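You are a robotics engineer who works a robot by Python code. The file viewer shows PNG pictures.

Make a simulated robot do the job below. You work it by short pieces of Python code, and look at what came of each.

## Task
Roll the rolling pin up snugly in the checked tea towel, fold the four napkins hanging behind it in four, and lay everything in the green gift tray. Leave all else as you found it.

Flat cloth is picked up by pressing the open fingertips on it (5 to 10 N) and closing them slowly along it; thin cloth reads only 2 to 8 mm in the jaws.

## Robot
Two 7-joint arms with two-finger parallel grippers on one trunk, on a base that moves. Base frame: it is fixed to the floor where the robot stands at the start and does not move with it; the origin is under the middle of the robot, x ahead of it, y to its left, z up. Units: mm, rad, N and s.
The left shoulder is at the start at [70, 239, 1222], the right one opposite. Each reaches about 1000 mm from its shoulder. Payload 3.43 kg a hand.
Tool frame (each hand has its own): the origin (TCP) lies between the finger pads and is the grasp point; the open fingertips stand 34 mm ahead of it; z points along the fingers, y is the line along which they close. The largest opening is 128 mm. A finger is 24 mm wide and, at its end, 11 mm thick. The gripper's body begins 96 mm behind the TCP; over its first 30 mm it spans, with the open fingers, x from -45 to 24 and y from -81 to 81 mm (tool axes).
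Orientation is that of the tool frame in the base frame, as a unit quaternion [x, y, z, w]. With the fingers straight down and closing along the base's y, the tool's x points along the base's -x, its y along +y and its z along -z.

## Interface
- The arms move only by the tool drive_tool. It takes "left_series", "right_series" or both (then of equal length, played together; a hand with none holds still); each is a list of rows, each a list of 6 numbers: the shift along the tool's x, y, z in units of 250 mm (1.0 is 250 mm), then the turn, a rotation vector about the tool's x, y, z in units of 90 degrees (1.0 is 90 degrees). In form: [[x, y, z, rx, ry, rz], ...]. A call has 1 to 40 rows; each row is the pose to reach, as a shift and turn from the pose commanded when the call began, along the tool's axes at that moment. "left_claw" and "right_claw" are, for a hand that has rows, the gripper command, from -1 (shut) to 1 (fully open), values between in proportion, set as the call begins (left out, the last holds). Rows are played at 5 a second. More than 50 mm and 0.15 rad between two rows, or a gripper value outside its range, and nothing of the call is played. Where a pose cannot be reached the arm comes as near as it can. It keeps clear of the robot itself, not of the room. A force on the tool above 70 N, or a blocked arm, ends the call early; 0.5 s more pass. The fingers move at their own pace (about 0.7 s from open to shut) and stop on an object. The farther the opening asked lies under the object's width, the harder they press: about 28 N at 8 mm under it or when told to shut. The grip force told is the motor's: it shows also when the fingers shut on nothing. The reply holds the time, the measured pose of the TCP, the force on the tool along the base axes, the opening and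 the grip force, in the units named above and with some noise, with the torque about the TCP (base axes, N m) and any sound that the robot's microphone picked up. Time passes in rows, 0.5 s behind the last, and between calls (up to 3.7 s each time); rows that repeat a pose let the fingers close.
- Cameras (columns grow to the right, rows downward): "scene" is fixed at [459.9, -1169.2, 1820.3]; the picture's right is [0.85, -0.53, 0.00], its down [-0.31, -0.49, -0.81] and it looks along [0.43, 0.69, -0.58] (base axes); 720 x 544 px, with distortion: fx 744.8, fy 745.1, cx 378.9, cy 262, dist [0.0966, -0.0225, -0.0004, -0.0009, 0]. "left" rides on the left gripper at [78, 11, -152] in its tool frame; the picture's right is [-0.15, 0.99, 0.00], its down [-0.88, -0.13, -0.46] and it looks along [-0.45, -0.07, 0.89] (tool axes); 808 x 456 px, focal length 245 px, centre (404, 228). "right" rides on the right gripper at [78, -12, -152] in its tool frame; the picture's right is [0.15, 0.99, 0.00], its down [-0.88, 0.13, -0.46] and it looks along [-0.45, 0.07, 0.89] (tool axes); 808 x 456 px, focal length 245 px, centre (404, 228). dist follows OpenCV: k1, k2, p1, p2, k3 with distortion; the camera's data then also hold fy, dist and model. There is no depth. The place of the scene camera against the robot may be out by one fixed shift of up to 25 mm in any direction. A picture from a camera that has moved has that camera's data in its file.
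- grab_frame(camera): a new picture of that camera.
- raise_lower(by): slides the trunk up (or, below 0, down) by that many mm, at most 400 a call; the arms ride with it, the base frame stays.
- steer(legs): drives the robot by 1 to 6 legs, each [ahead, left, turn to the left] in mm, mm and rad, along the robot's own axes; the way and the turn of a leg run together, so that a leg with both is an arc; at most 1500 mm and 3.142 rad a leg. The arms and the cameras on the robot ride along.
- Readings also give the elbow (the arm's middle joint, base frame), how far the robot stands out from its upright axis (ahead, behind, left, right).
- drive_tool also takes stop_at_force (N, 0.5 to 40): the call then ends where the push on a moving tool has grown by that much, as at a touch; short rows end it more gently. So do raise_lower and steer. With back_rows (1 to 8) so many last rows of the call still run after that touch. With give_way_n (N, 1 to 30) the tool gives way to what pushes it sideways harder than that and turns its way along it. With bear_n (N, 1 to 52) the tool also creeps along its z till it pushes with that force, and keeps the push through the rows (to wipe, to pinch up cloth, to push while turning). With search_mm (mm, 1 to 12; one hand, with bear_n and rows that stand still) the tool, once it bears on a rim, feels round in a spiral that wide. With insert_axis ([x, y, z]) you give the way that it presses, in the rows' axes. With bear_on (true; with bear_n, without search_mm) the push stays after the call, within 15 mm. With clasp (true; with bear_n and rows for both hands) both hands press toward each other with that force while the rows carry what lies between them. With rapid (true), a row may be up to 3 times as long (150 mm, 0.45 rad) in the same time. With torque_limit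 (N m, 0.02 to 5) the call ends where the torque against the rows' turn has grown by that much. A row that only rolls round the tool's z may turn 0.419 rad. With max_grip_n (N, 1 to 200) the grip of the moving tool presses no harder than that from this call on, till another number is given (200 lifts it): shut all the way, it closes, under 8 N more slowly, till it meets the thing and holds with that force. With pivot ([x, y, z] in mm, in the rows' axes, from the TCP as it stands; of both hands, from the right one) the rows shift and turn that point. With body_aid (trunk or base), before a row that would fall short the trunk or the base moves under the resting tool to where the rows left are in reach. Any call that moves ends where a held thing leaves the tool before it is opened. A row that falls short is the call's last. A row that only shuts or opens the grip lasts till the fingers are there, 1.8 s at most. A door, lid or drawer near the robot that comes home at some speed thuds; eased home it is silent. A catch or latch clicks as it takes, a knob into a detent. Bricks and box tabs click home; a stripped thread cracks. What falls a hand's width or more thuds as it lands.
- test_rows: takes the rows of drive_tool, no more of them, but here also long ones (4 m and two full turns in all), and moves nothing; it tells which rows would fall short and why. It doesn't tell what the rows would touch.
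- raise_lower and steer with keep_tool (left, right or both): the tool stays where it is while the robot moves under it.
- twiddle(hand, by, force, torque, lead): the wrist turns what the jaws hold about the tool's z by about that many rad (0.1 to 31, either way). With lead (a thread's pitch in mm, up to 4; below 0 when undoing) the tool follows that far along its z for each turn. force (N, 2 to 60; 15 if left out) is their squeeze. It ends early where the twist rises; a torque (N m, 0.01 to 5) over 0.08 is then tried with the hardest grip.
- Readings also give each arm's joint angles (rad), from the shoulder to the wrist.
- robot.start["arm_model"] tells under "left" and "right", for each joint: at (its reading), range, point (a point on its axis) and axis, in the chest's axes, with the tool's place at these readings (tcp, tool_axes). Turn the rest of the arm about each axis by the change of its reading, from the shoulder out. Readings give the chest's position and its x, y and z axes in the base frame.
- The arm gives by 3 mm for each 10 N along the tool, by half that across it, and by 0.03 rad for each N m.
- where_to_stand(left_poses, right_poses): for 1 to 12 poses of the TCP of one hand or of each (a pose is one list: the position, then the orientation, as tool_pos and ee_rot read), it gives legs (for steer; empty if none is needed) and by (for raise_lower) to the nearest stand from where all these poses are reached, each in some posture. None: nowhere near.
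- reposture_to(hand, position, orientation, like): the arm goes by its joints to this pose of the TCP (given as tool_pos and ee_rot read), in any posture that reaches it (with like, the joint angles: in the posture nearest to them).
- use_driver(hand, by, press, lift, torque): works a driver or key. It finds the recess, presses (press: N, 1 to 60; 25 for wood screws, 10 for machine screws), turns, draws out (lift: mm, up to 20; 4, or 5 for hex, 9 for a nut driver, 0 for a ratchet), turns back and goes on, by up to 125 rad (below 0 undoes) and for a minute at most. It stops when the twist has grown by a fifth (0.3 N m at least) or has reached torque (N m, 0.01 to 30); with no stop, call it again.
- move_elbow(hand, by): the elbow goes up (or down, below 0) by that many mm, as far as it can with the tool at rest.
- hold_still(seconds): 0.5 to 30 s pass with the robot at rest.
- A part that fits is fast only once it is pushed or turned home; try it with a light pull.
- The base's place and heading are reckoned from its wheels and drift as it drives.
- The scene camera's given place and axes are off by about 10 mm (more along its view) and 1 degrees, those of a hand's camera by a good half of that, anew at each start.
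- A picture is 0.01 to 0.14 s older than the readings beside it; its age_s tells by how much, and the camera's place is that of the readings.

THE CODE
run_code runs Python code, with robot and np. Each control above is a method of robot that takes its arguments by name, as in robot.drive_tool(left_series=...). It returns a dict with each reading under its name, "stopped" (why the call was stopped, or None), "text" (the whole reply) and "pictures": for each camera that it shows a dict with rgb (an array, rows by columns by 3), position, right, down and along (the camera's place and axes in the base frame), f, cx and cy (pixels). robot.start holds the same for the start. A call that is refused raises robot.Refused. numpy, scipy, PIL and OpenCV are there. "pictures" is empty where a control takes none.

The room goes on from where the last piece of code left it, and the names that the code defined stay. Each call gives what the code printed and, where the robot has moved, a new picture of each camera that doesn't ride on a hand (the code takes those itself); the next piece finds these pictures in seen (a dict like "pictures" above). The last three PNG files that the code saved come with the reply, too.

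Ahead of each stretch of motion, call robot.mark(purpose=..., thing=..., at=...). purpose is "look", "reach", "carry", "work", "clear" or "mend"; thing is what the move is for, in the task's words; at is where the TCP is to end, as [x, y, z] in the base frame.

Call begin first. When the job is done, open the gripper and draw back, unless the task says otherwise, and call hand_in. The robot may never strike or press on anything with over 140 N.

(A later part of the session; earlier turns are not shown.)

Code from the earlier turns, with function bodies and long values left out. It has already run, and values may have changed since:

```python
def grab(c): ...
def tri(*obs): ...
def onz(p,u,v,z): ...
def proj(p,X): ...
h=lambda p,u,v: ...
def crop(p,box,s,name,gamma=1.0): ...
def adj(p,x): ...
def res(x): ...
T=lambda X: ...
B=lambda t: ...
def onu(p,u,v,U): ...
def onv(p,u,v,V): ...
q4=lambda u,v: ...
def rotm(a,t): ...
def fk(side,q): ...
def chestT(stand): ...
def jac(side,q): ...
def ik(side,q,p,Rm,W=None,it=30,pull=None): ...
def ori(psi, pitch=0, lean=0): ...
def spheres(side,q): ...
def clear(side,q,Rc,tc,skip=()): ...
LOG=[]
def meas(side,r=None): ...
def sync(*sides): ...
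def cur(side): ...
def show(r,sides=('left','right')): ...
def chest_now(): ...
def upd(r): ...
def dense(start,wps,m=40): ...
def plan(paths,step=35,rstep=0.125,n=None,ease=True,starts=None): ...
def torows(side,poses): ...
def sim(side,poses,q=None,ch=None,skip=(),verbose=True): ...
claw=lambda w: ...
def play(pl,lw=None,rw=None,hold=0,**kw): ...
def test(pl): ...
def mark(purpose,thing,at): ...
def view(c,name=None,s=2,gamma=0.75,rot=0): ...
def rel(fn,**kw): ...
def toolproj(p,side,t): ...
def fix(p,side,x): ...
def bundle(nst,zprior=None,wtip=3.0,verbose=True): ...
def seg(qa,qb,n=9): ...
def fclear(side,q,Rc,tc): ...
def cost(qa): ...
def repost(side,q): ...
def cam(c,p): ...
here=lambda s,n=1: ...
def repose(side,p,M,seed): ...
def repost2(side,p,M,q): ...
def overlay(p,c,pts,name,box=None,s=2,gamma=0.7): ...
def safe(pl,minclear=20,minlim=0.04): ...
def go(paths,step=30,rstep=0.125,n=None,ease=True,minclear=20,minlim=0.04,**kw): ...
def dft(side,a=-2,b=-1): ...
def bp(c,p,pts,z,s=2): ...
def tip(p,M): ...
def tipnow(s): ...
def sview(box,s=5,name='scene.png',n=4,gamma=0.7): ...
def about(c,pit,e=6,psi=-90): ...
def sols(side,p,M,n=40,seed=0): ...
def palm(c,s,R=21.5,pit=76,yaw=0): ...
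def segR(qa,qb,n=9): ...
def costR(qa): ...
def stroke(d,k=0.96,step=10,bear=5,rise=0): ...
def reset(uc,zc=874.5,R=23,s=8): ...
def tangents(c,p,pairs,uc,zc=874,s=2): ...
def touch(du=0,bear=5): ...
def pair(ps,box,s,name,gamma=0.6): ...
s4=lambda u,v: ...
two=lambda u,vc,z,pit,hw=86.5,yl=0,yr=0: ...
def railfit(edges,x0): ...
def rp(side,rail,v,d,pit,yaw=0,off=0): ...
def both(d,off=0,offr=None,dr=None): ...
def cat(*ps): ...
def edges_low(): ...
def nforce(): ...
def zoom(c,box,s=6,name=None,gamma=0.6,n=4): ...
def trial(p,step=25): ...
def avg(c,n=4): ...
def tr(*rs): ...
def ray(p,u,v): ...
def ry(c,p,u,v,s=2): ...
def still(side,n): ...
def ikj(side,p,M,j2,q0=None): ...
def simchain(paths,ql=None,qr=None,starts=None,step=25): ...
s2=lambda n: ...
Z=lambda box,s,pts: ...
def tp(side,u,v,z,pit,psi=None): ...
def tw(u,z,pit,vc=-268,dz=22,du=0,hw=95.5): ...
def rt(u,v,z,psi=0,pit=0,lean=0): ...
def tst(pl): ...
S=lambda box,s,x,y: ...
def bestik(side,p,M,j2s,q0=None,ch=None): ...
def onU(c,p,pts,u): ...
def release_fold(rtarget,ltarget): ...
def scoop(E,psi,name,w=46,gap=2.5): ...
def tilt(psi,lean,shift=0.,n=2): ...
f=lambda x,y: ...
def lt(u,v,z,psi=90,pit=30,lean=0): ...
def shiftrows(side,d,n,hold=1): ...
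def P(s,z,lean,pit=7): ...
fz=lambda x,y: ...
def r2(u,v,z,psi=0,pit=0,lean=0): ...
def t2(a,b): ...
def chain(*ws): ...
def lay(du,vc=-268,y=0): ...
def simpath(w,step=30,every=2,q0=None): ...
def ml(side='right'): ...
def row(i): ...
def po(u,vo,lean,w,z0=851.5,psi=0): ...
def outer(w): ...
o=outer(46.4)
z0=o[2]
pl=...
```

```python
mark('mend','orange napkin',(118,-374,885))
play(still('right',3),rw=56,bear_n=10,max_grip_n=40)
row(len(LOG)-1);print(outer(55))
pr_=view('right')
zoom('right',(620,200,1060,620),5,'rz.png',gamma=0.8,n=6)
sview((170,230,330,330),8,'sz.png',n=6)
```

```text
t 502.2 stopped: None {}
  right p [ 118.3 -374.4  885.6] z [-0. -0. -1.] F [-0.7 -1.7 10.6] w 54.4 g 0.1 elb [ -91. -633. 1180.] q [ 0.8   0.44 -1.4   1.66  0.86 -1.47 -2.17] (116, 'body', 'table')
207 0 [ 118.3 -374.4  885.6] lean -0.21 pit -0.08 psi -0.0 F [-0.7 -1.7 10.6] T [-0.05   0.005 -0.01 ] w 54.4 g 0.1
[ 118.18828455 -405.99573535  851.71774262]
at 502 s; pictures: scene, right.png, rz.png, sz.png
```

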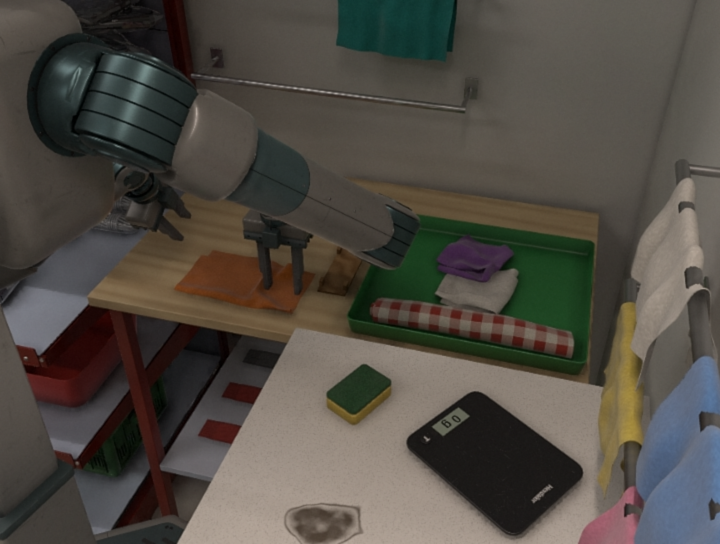

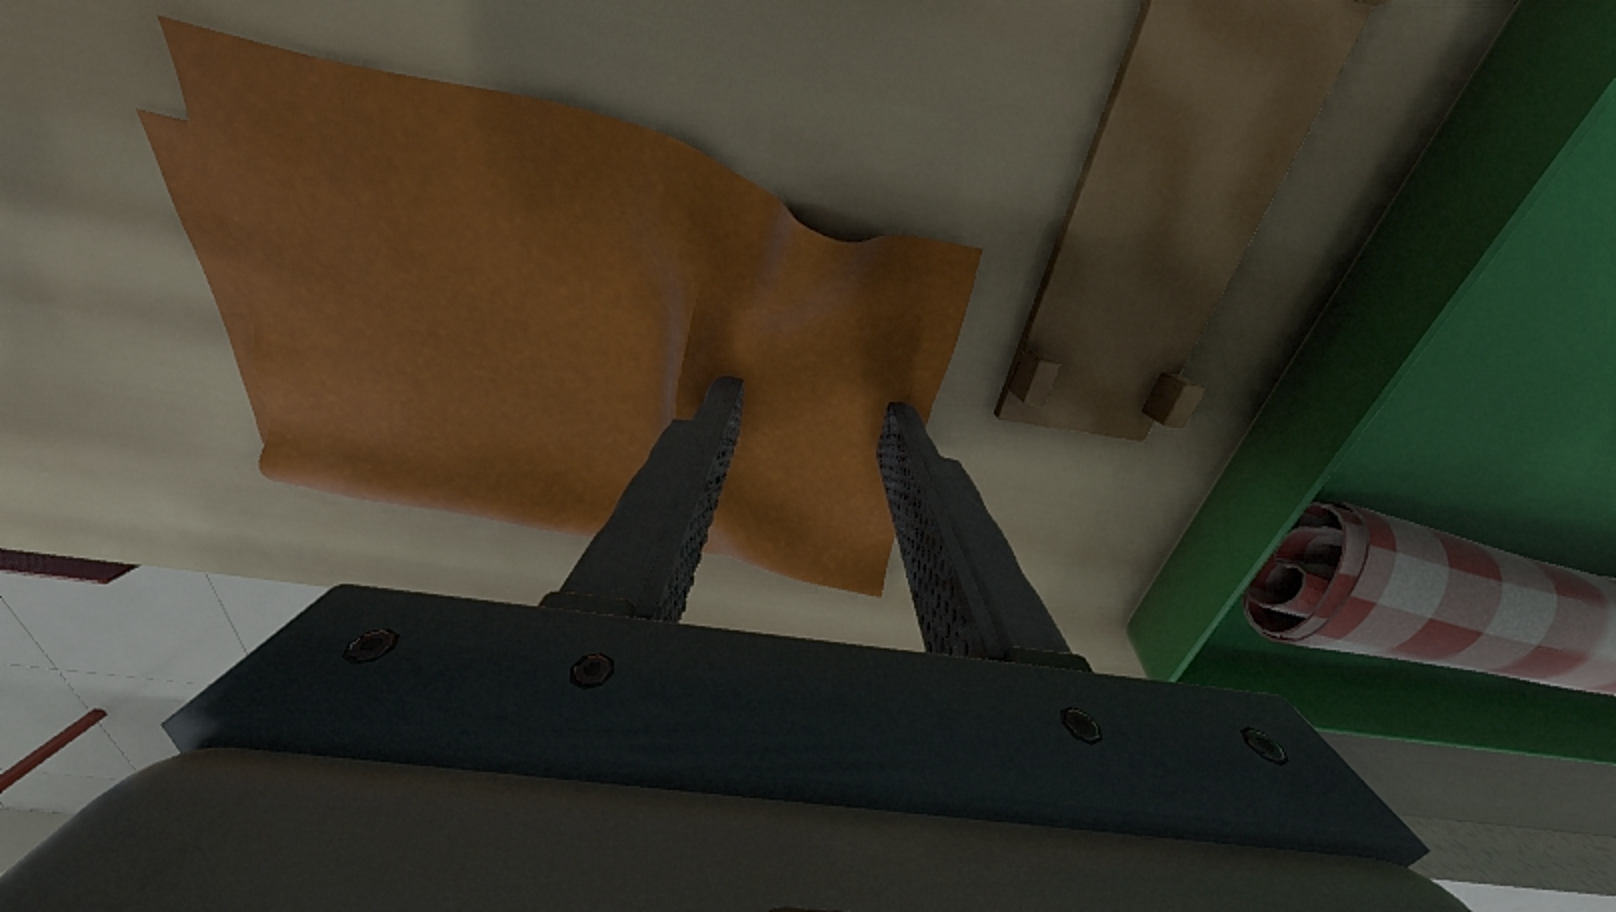

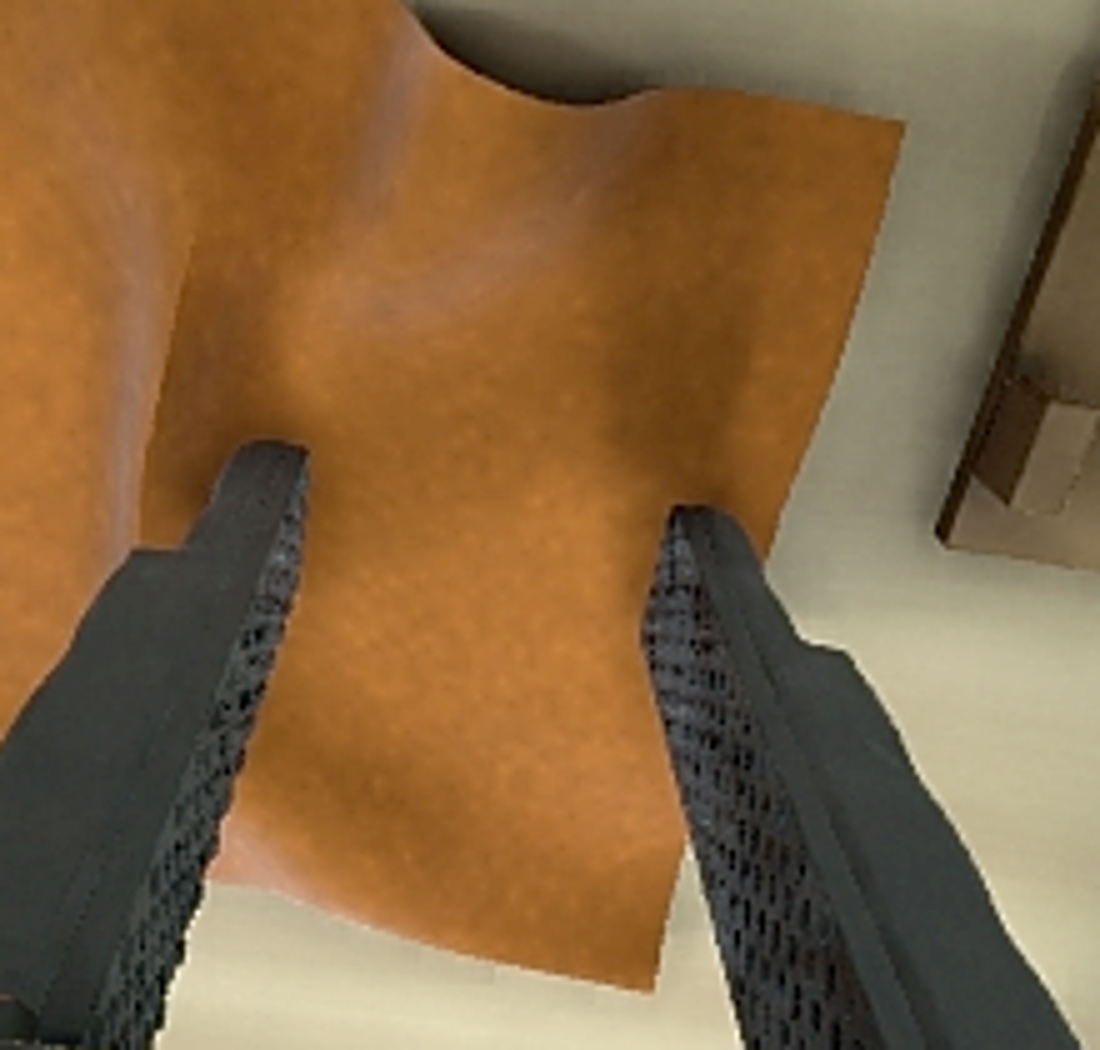

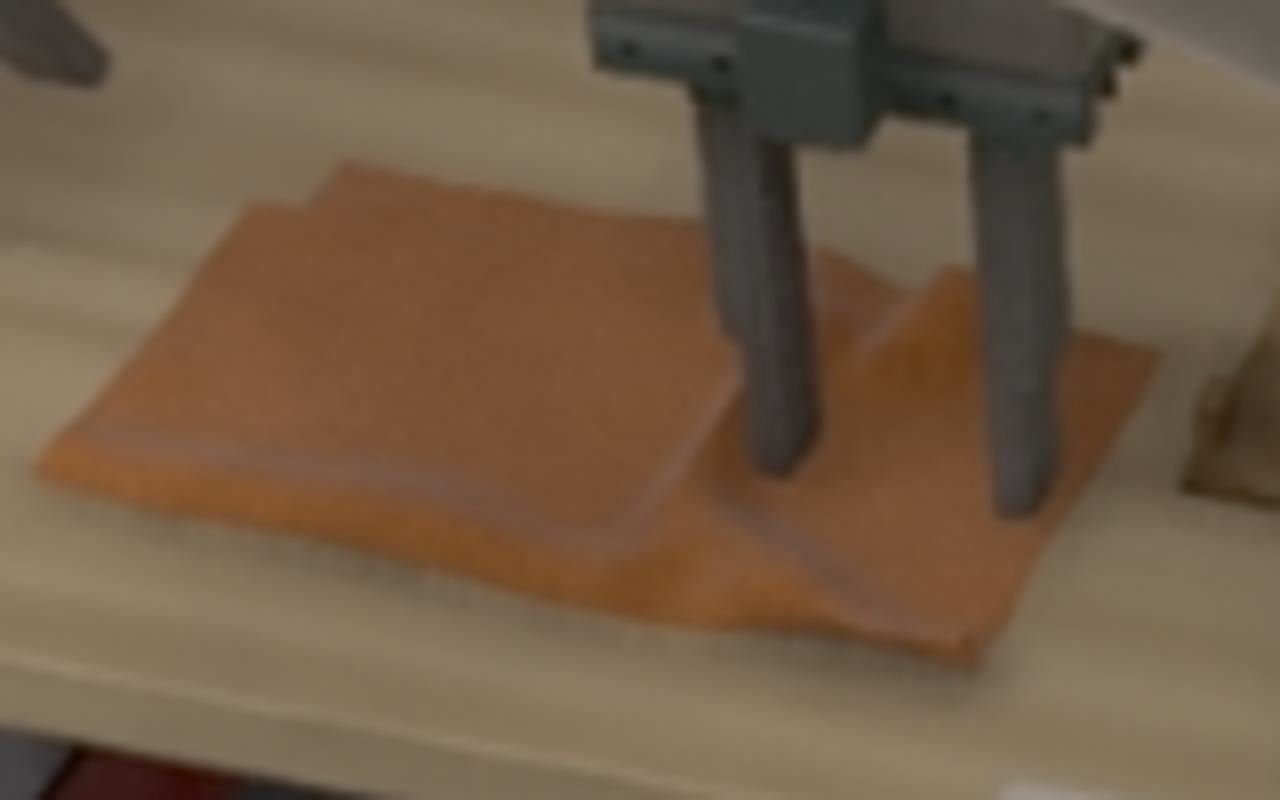

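```python
print(bp('right',pr_,[(160,15),(137,109),(981,249),(930,420),(895,540),(881,596),(263,445)],852.5))
p,M=cur('right');print(p, 'outer inner face v',p[1]-27.2,'inner face',p[1]+27.2)
print(bp('right',pr_,[(692,300),(680,380),(676,415)],865))
```

```text
[[ 210.1 -176.7  852.5]
 [ 185.8 -160.4  852.5]
 [ 187.8 -420.4  852.5]
 [ 125.5 -420.1  852.5]
 [  67.3 -420.2  852.5]
 [  34.3 -421.3  852.5]
 [  73.  -158.8  852.5]]
[ 118.28467572 -374.36926948  885.6       ] outer inner face v -401.5692694755273 inner face -347.1692694755273
[[ 158.9 -328.9  865. ]
 [ 131.2 -326.1  865. ]
 [ 117.8 -325.1  865. ]]
at 502 s; pictures: none, as the robot has not moved
```

```python
print(bp('right',pr_,[(240,38),(330,60),(187,121)],852.5))
o=outer(54.4);z0=o[2]
mark('mend','orange napkin',lt(203,-197,856,90,20)[0])
pL=plan({'left':[lt(200,-192,885,90,22),lt(204,-197,857,90,20)]},step=22)['left']
n=len(pL)
pR=[po(o[0],o[1],l,54.4,z0+0.11*l) for l in np.minimum(np.arange(1,n+1)*3.5,10)]
pl={'left':pL,'right':pR}
if safe(pl): play(pl,lw=0,max_grip_n=40,hold=1)
pl_=view('left');pr_=view('right')
```

```text
[[ 208.2 -196.9  852.5]
 [ 207.  -220.6  852.5]
 [ 184.9 -173.9  852.5]]
 sim left 7 q [ 0.15 -0.01 -0.43  1.74 -0.16 -1.6  -0.94] elb [-149.    6. 1039.] err 0.0 lim 0.35 (69, 'fore', 'shA')
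 sim right 7 q [ 0.77  0.51 -1.32  1.66  0.99 -1.32 -2.29] elb [-115. -659. 1184.] err 0.0 lim 0.6 (105, 'body', 'tray')
t 504.0 stopped: None {}
  left p [ 191.5 -196.5  889. ] z [ 0.34  0.   -0.94] F [-1.  -0.  -0.5] w 0.0 g 21.3 elb [-150.    9. 1038.] q [ 0.14 -0.01 -0.44  1.76 -0.16 -1.61 -0.93] (68, 'fore', 'shA')
  right p [ 118.3 -380.2  891.8] z [ 0.    0.17 -0.99] F [-1.8  0.2  8.3] w 55.7 g 0.1 elb [-114. -661. 1183.] q [ 0.76  0.52 -1.32  1.68  0.97 -1.33 -2.27] (109, 'body', 'tray')
at 504 s; pictures: scene, left.png, right.png
```

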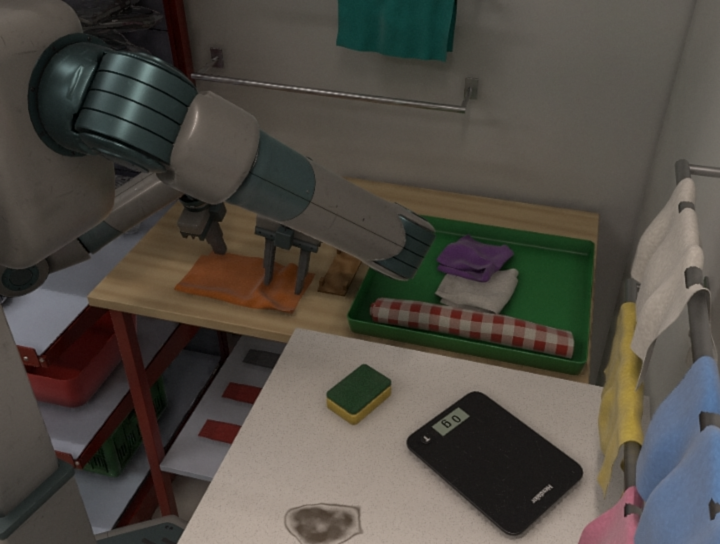

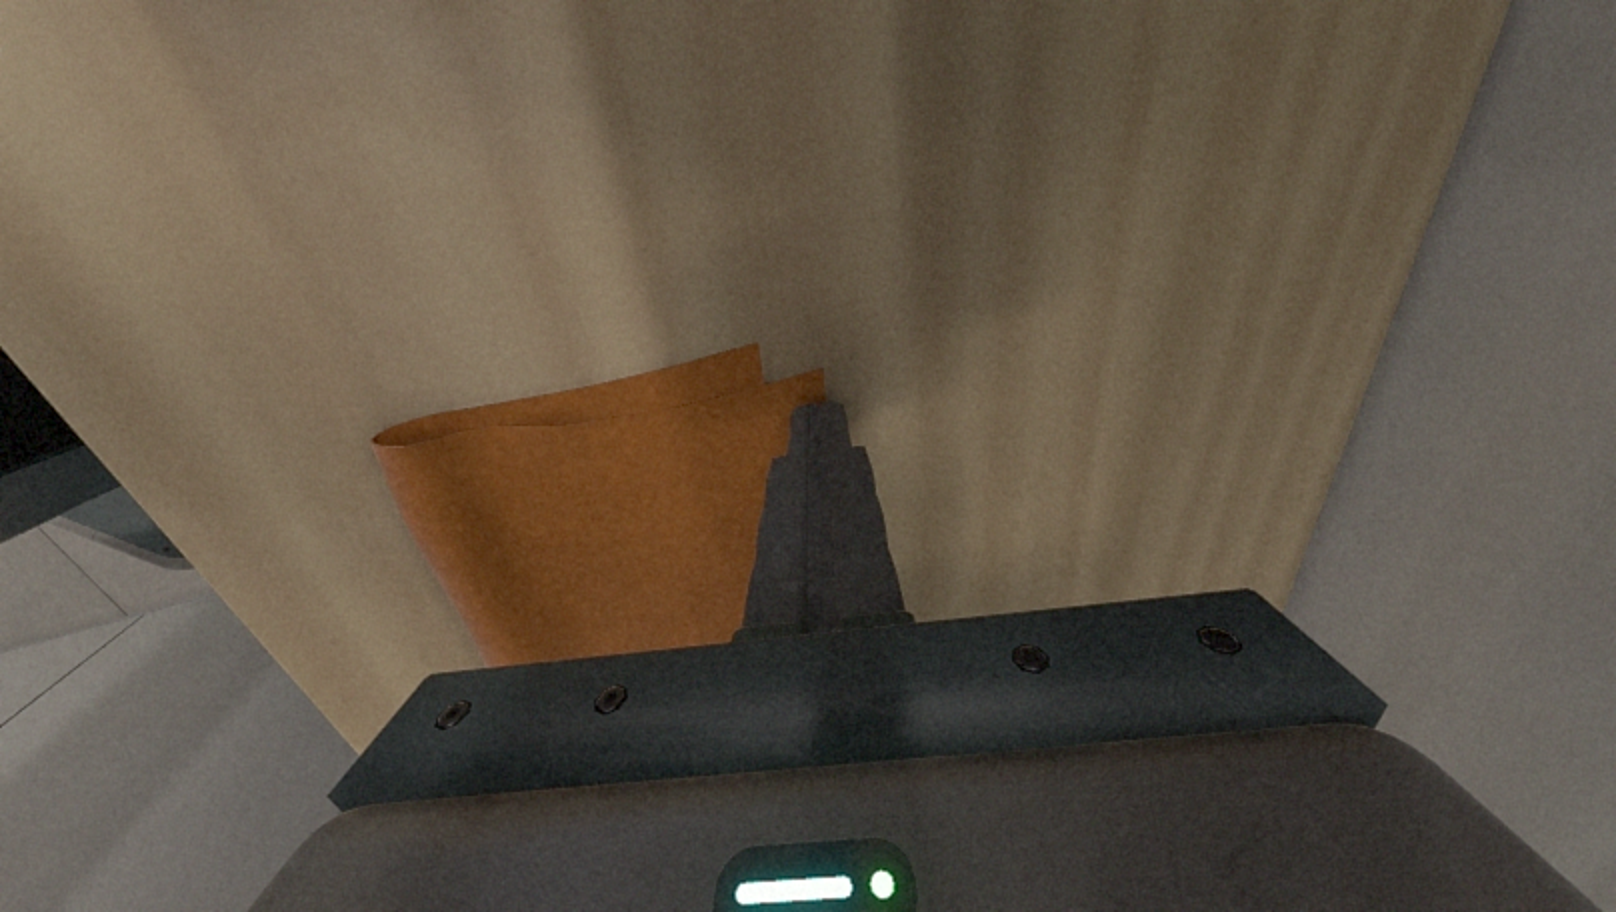

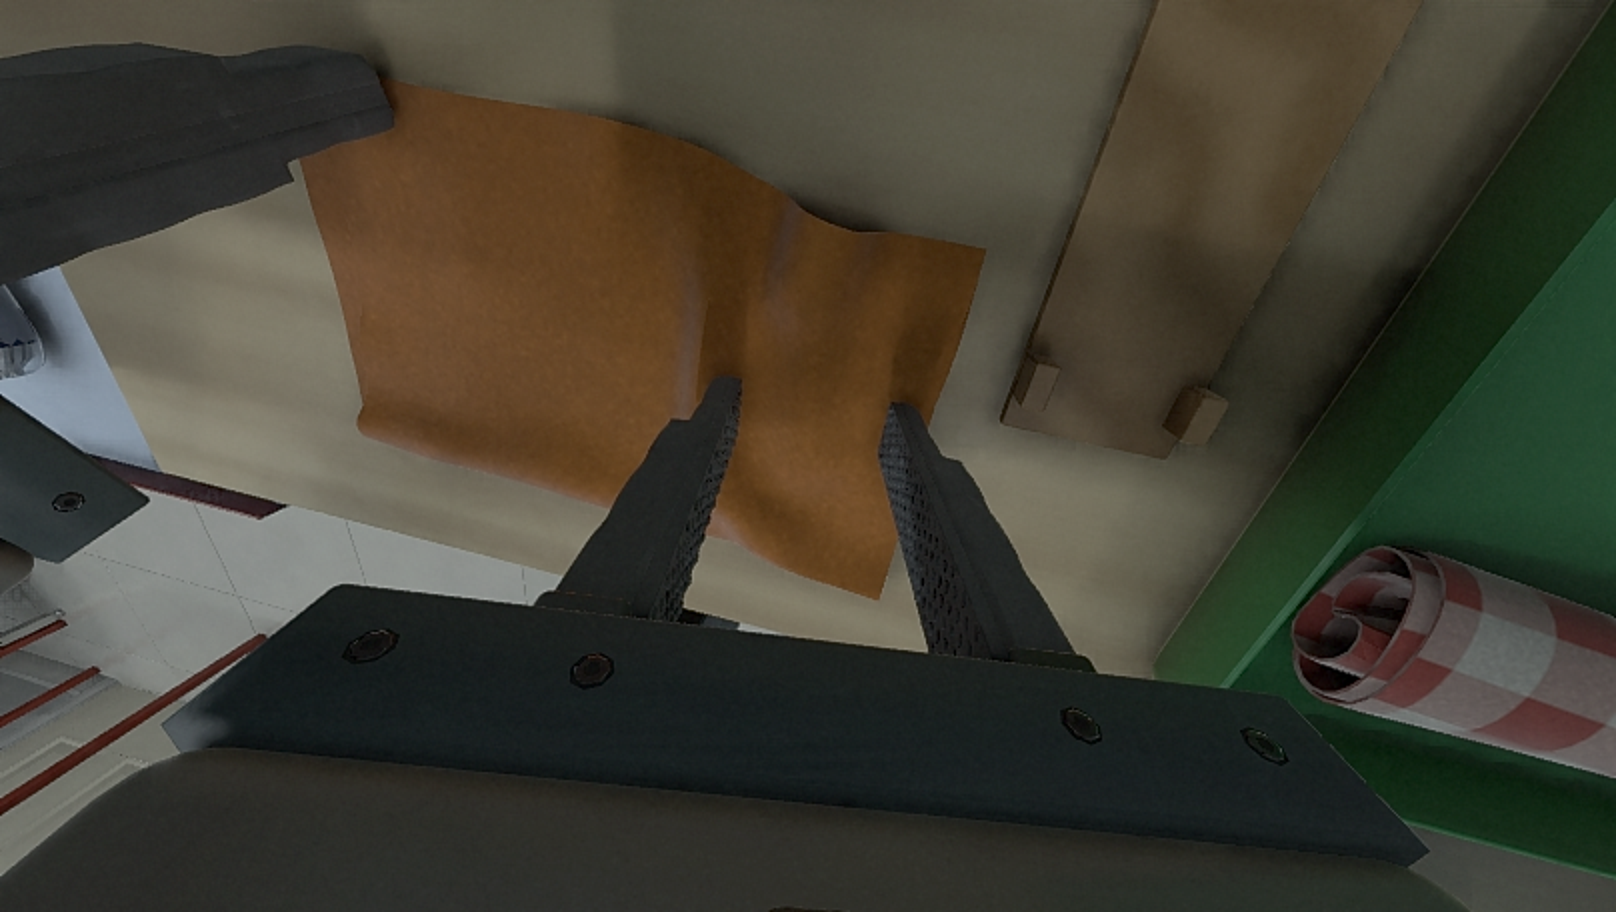

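```python
play(still('left',3),bear_n=4)
play({'left':shiftrows('left',(-9,17,0),4,hold=1)},bear_n=4)
pl_=view('left');pr_=view('right')
```

```text
t 504.9 stopped: None {}
  left p [ 192.6 -197.2  886.8] z [ 0.34  0.   -0.94] F [-1.8  0.1  3. ] w 0.0 g 22.0 elb [-150.   10. 1038.] q [ 0.14 -0.01 -0.44  1.75 -0.16 -1.6  -0.93] (68, 'fore', 'shA')
t 506.3 stopped: None {}
  left p [ 185.4 -181.   886.7] z [ 0.35 -0.   -0.94] F [-0.8 -1.4  7.9] w 0.0 g 21.9 elb [-159.   23. 1035.] q [ 0.11  0.02 -0.43  1.8  -0.15 -1.6  -0.94] (63, 'fore', 'shA')
at 506 s; pictures: scene, left.png, right.png
```

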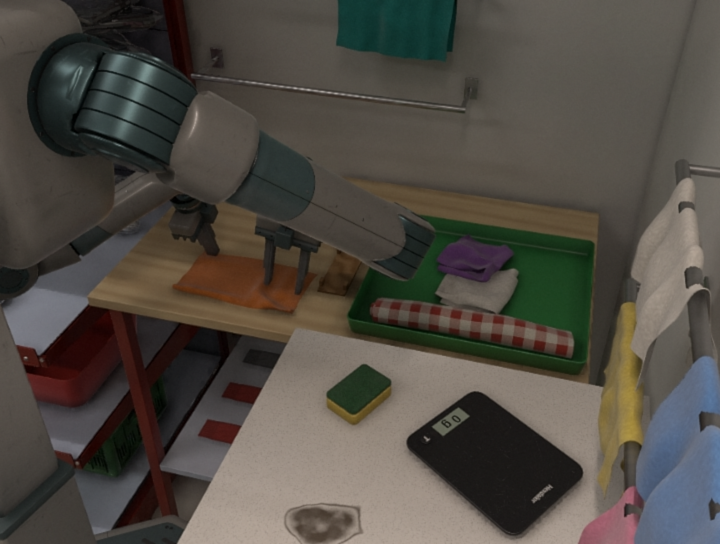

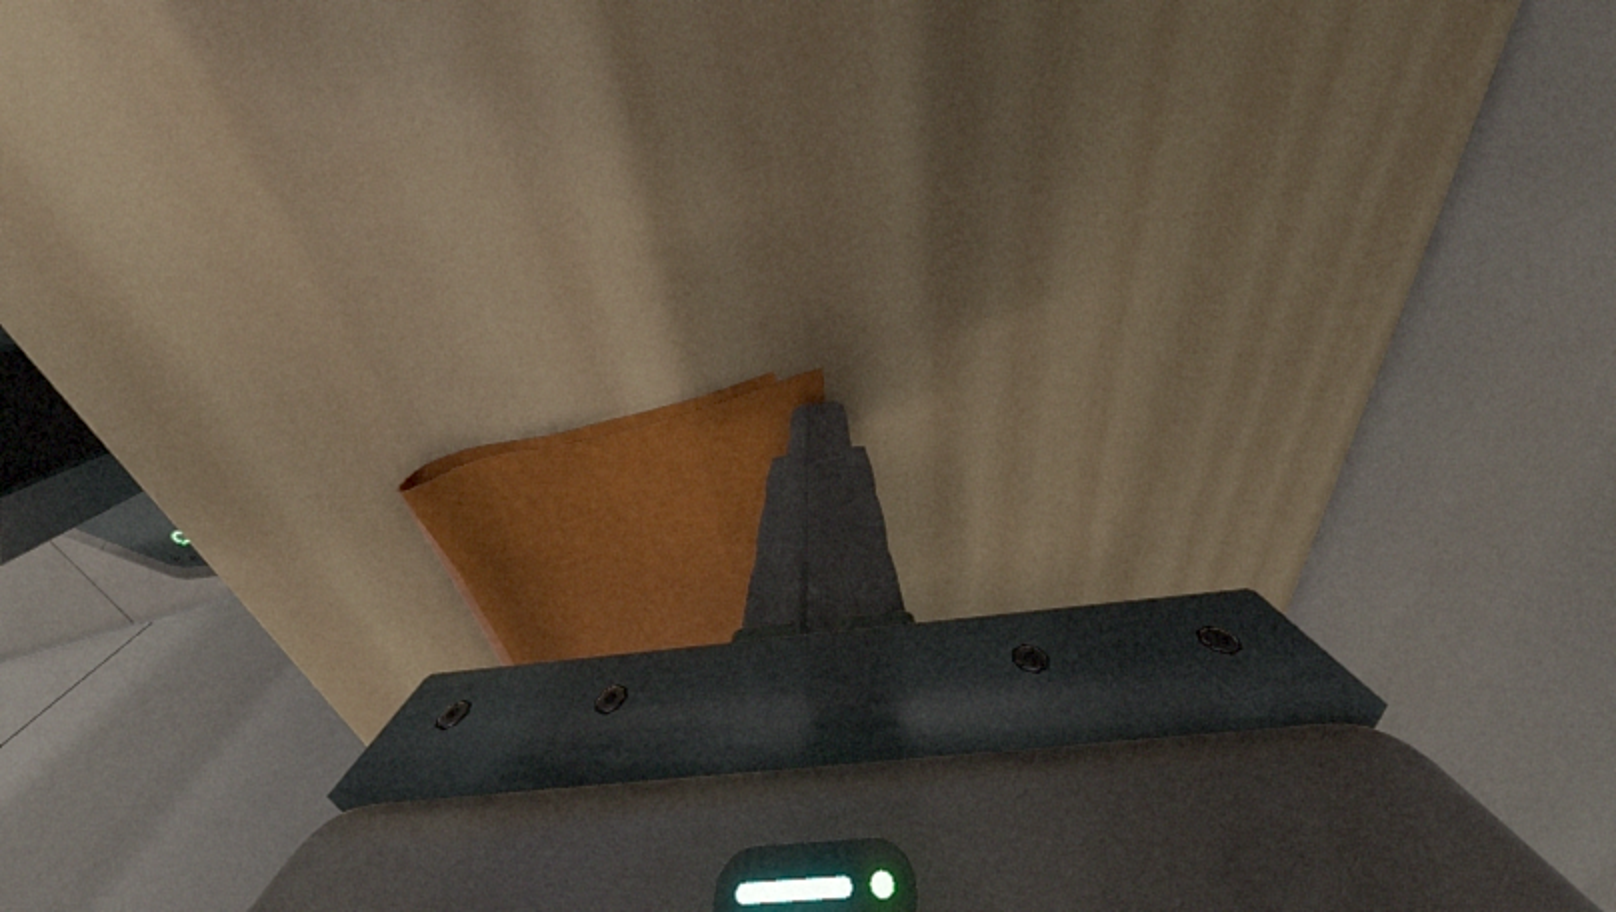

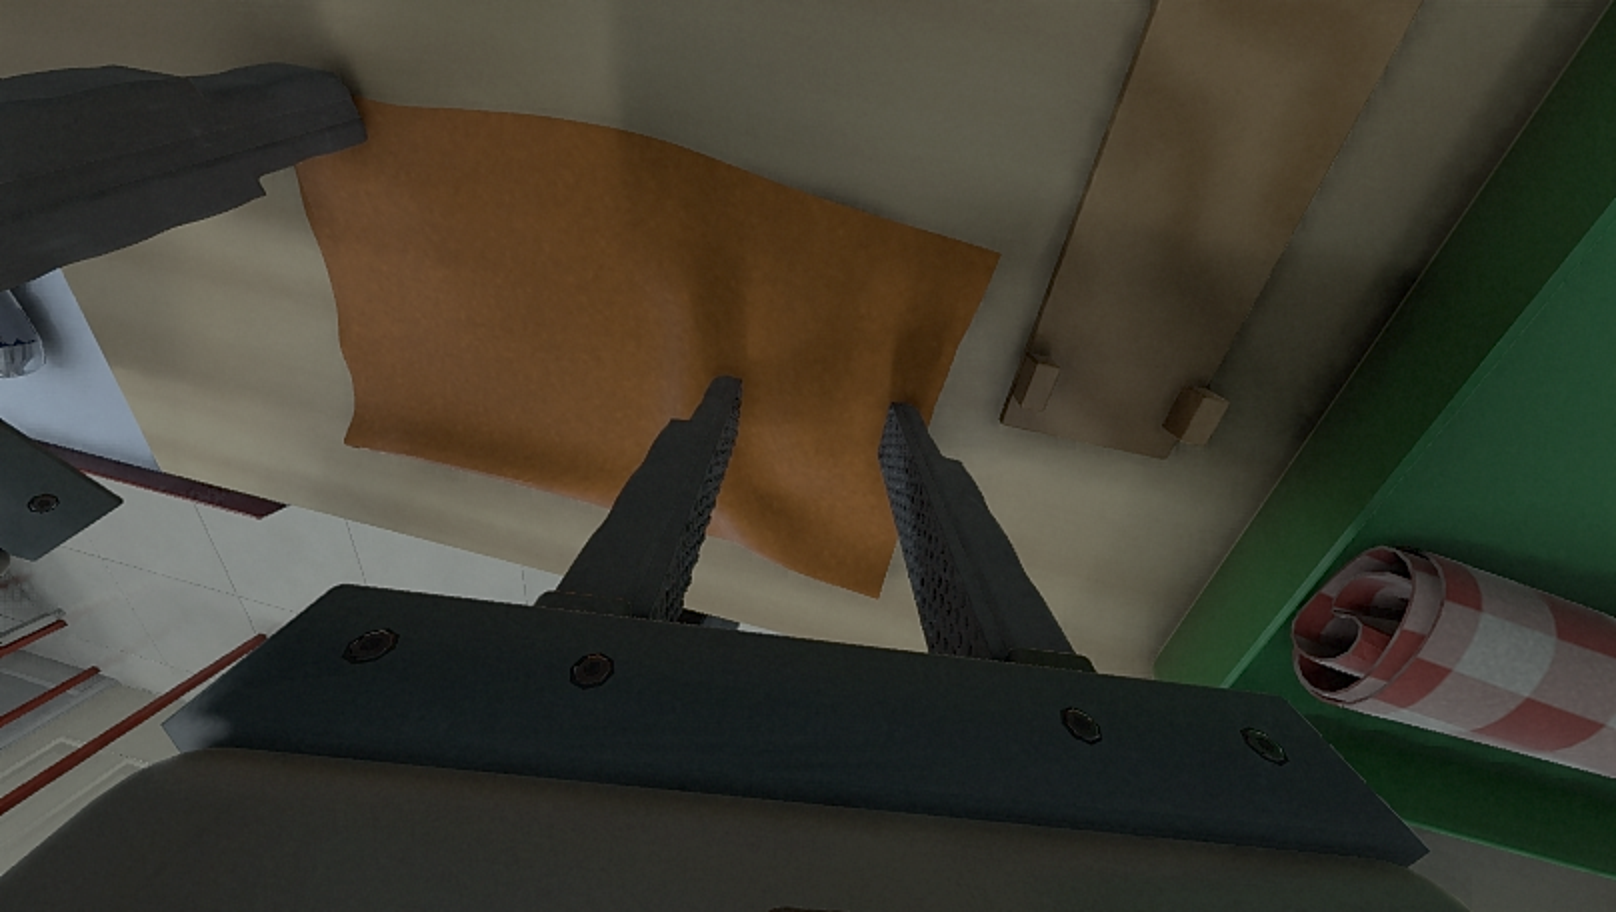

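```python
print(bp('right',pr_,[(1000,255),(960,340),(932,425),(896,540),(879,598)],852.5))
p,M=cur('right');tipc=p+34*M[:,2];face=tipc+55.7/2*M[:,1];print('outer face',face)
o=outer(55.7);z0=o[2];print(o)
edge=float(bp('right',pr_,[(930,430)],852.5)[0][1]);print('edge',edge)
vo=o[1]-(face[1]-edge-13.5);print('new outer',vo)
mark('reach','orange napkin',po(o[0],vo,10,50)[0])
pR=[po(o[0],o[1],10,55.7,z0+5),po(o[0],(o[1]+vo)/2,10,53,z0+7),po(o[0],vo,10,50,z0+7),po(o[0],vo,10,50,z0+5),po(o[0],vo,10,50,z0+3.5)]
p,M=cur('left')
pL=plan({'left':[(p+[0,0,14],M),lt(165,-150,935,90,30)]},n=6)['left']
pl={'left':pL,'right':pR+[pR[-1]]}
if safe(pl): play(pl,rw=50,max_grip_n=40)
print(outer(50))
pr_=view('right');zoom('right',(620,200,1060,620),5,'rz.png',gamma=0.8,n=6)
```

```text
[[ 186.8 -426.2  852.5]
 [ 157.5 -421.7  852.5]
 [ 123.9 -420.7  852.5]
 [  68.1 -419.9  852.5]
 [  34.2 -419.9  852.5]]
outer face [ 118.18873173 -402.39663179  853.39834525]
[ 118.18873173 -406.33586281  852.70375254]
edge -420.5
new outer -410.9392310120488
 sim left 6 q [ 0.01  0.08 -0.48  2.12 -0.26 -1.68 -0.93] elb [-198.   57. 1030.] err 0.0 lim 0.32 (61, 'fore', 'shA')
 sim right 6 q [ 0.77  0.53 -1.32  1.66  1.   -1.32 -2.3 ] elb [-117. -665. 1187.] err 0.0 lim 0.67 (102, 'body', 'tray')
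t 507.9 stopped: None {}
  left p [ 148.  -149.3  961.4] z [ 0.49  0.   -0.87] F [-1.2  0.3 -1. ] w 0.0 g 21.6 elb [-198.   61. 1030.] q [ 0.    0.09 -0.48  2.13 -0.26 -1.69 -0.93] (70, 'fore', 'shA')
  right p [ 117.5 -388.5  892.1] z [-0.    0.17 -0.98] F [-0.4 -0.1  0.8] w 49.6 g 0.2 elb [-118. -667. 1185.] q [ 0.77  0.53 -1.32  1.68  0.99 -1.32 -2.29] (103, 'body', 'tray')
[ 118.18873173 -410.93923101  856.20375254]
at 508 s; pictures: scene, right.png, rz.png
```

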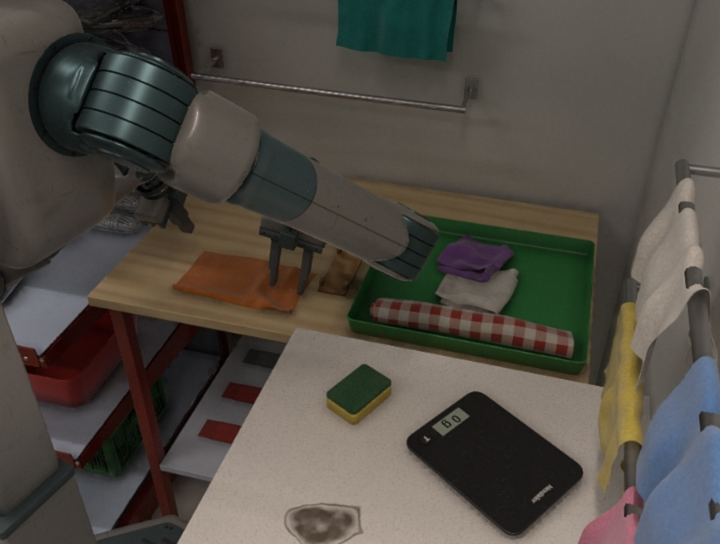

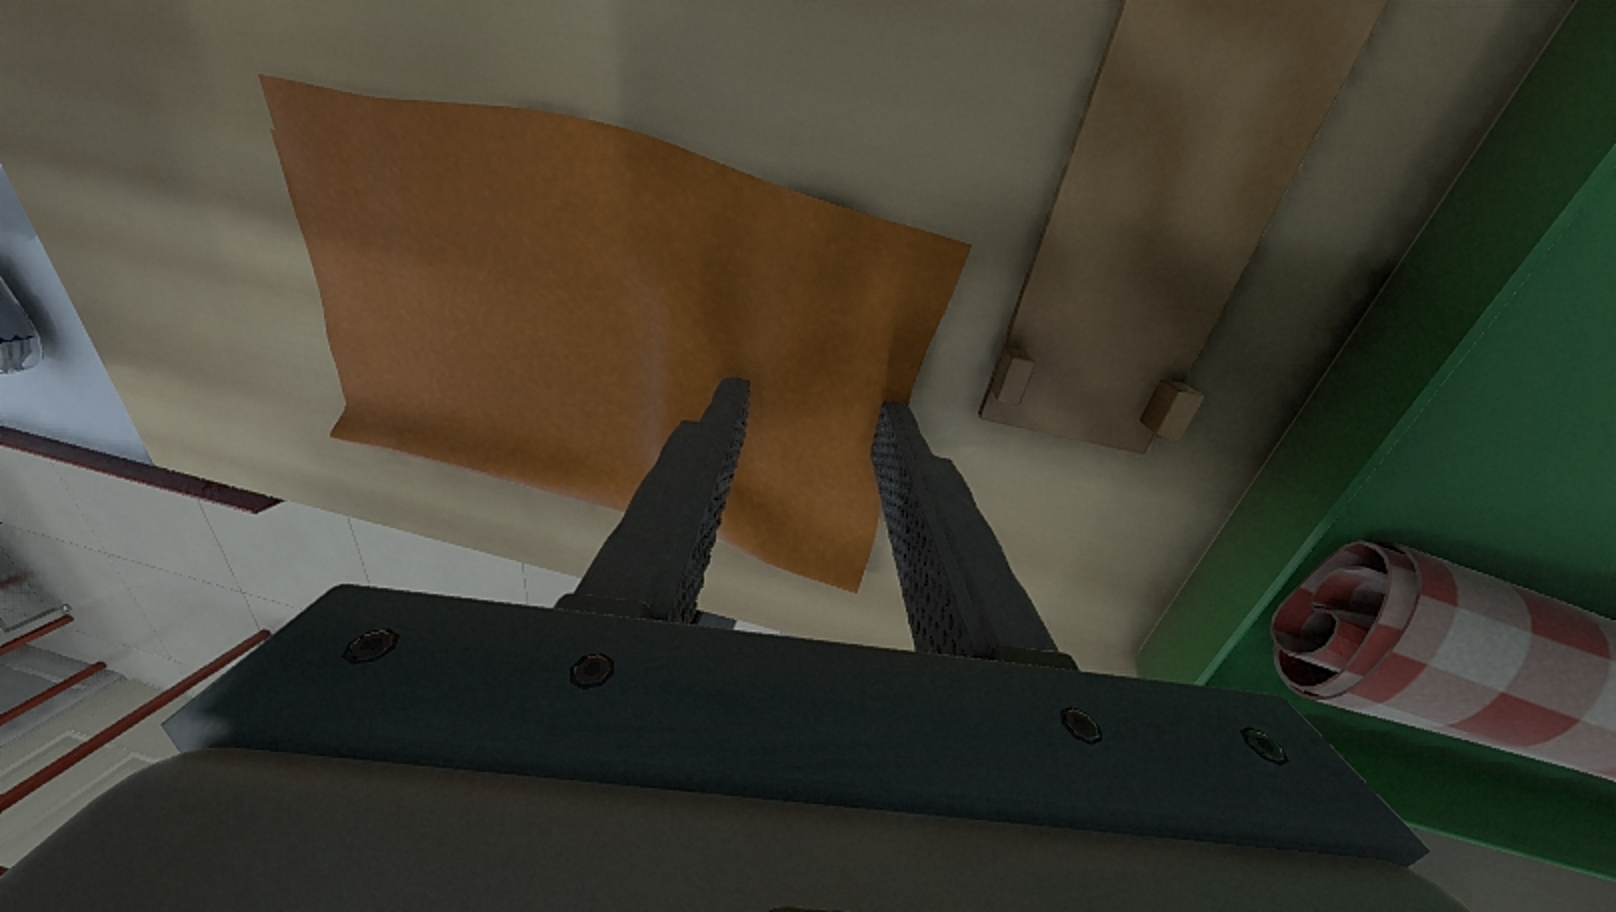

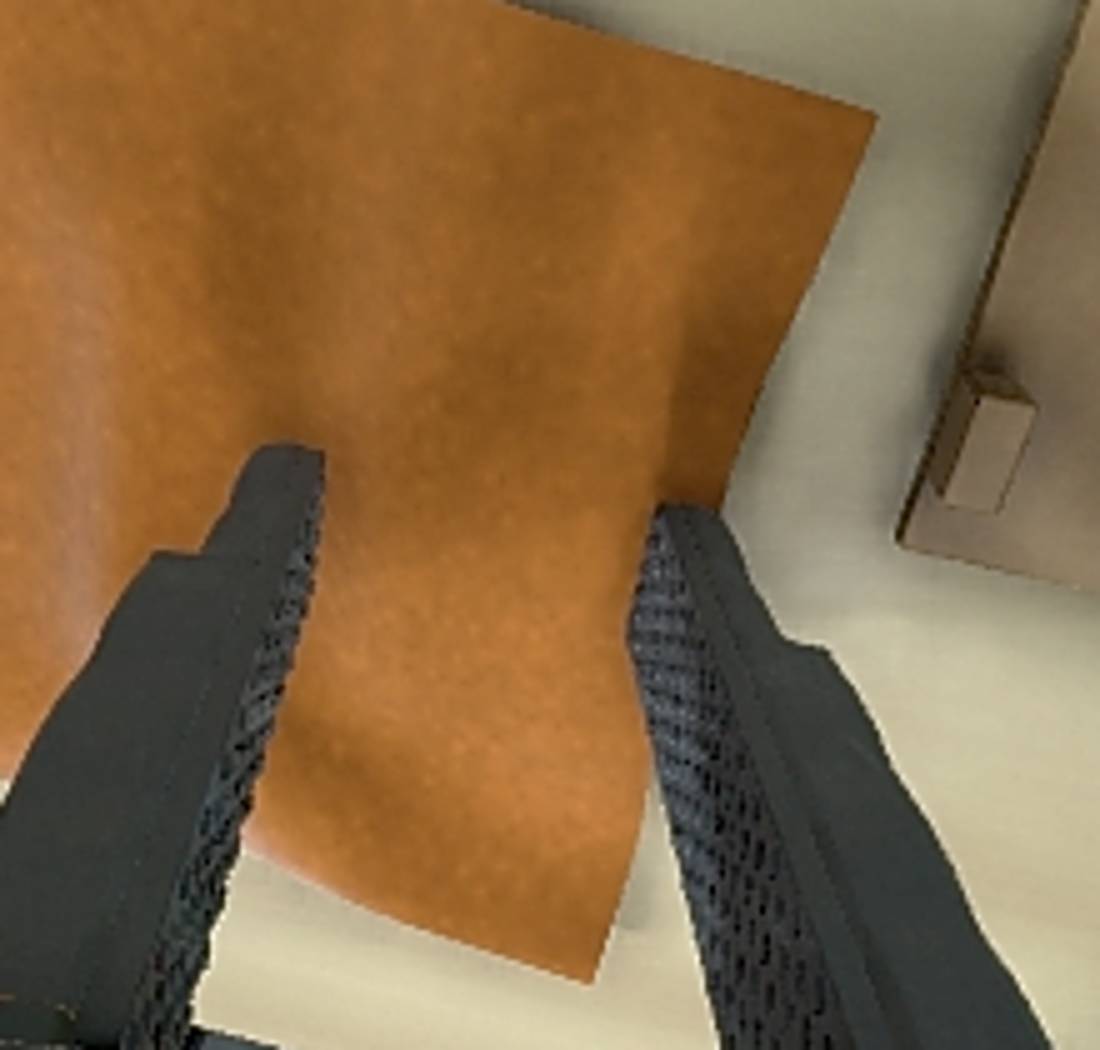

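```python
print(bp('right',pr_,[(972,245),(930,345),(910,402),(878,520),(858,592)],852.5))
sync('right');o=outer(49.6);print(o)
mark('work','orange napkin',po(o[0],o[1]+16,13,49.6)[0])
play({'right':[po(o[0],o[1]+3,10,49.6,o[2]+0.5),po(o[0],o[1]+3,10,49.6,o[2]-1.5)]})
play(still('right',2),bear_n=7)
o=outer(49.6);print(o)
pl={'right':[po(o[0],o[1]+2,12,49.6,o[2]+0.3),po(o[0],o[1]+6,13.5,49.6,o[2]+0.5),po(o[0],o[1]+11,13.5,49.6,o[2]+0.5),po(o[0],o[1]+15,13.5,49.6,o[2]+0.5)]}
play(pl,bear_n=7,hold=1)
row(len(LOG)-1);print(outer(49.6))
pr_=view('right');zoom('right',(580,180,1060,620),5,'rz.png',gamma=0.8,n=6)
sview((170,230,330,330),8,'sz.png',n=6)
```

```text
[[ 187.9 -424.6  852.5]
 [ 153.4 -420.   852.5]
 [ 130.9 -418.3  852.5]
 [  75.7 -418.2  852.5]
 [  34.2 -417.9  852.5]]
[ 117.50308529 -410.94577341  853.61662813]
t 508.7 stopped: None {}
  right p [ 118.3 -386.   891.2] z [-0.    0.17 -0.98] F [-0.7 -0.7  4.4] w 49.6 g 0.1 elb [-116. -666. 1184.] q [ 0.76  0.52 -1.32  1.68  0.98 -1.32 -2.28] (104, 'body', 'tray')
t 509.3 stopped: None {}
  right p [ 118.2 -386.   891. ] z [ 0.    0.17 -0.99] F [-0.8 -0.9  6.7] w 49.6 g 0.0 elb [-116. -665. 1184.] q [ 0.76  0.52 -1.32  1.68  0.98 -1.32 -2.28] (104, 'body', 'tray')
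[ 118.26430296 -408.57297422  852.59467632]
t 510.7 stopped: None {}
  right p [ 118.4 -373.7  892.9] z [-0.    0.23 -0.97] F [-0.8 -1.3  3.2] w 49.6 g 0.0 elb [-119. -664. 1181.] q [ 0.75  0.52 -1.31  1.67  1.02 -1.28 -2.31] (105, 'body', 'tray')
214 0 [ 118.4 -373.7  892.9] lean 13.43 pit -0.01 psi -0.0 F [-0.8 -1.3  3.2] T [-0.019 -0.213 -0.04 ] w 49.6 g 0.0
[ 118.36181841 -393.68313395  853.09569741]
at 511 s; pictures: scene, right.png, rz.png, sz.png
```

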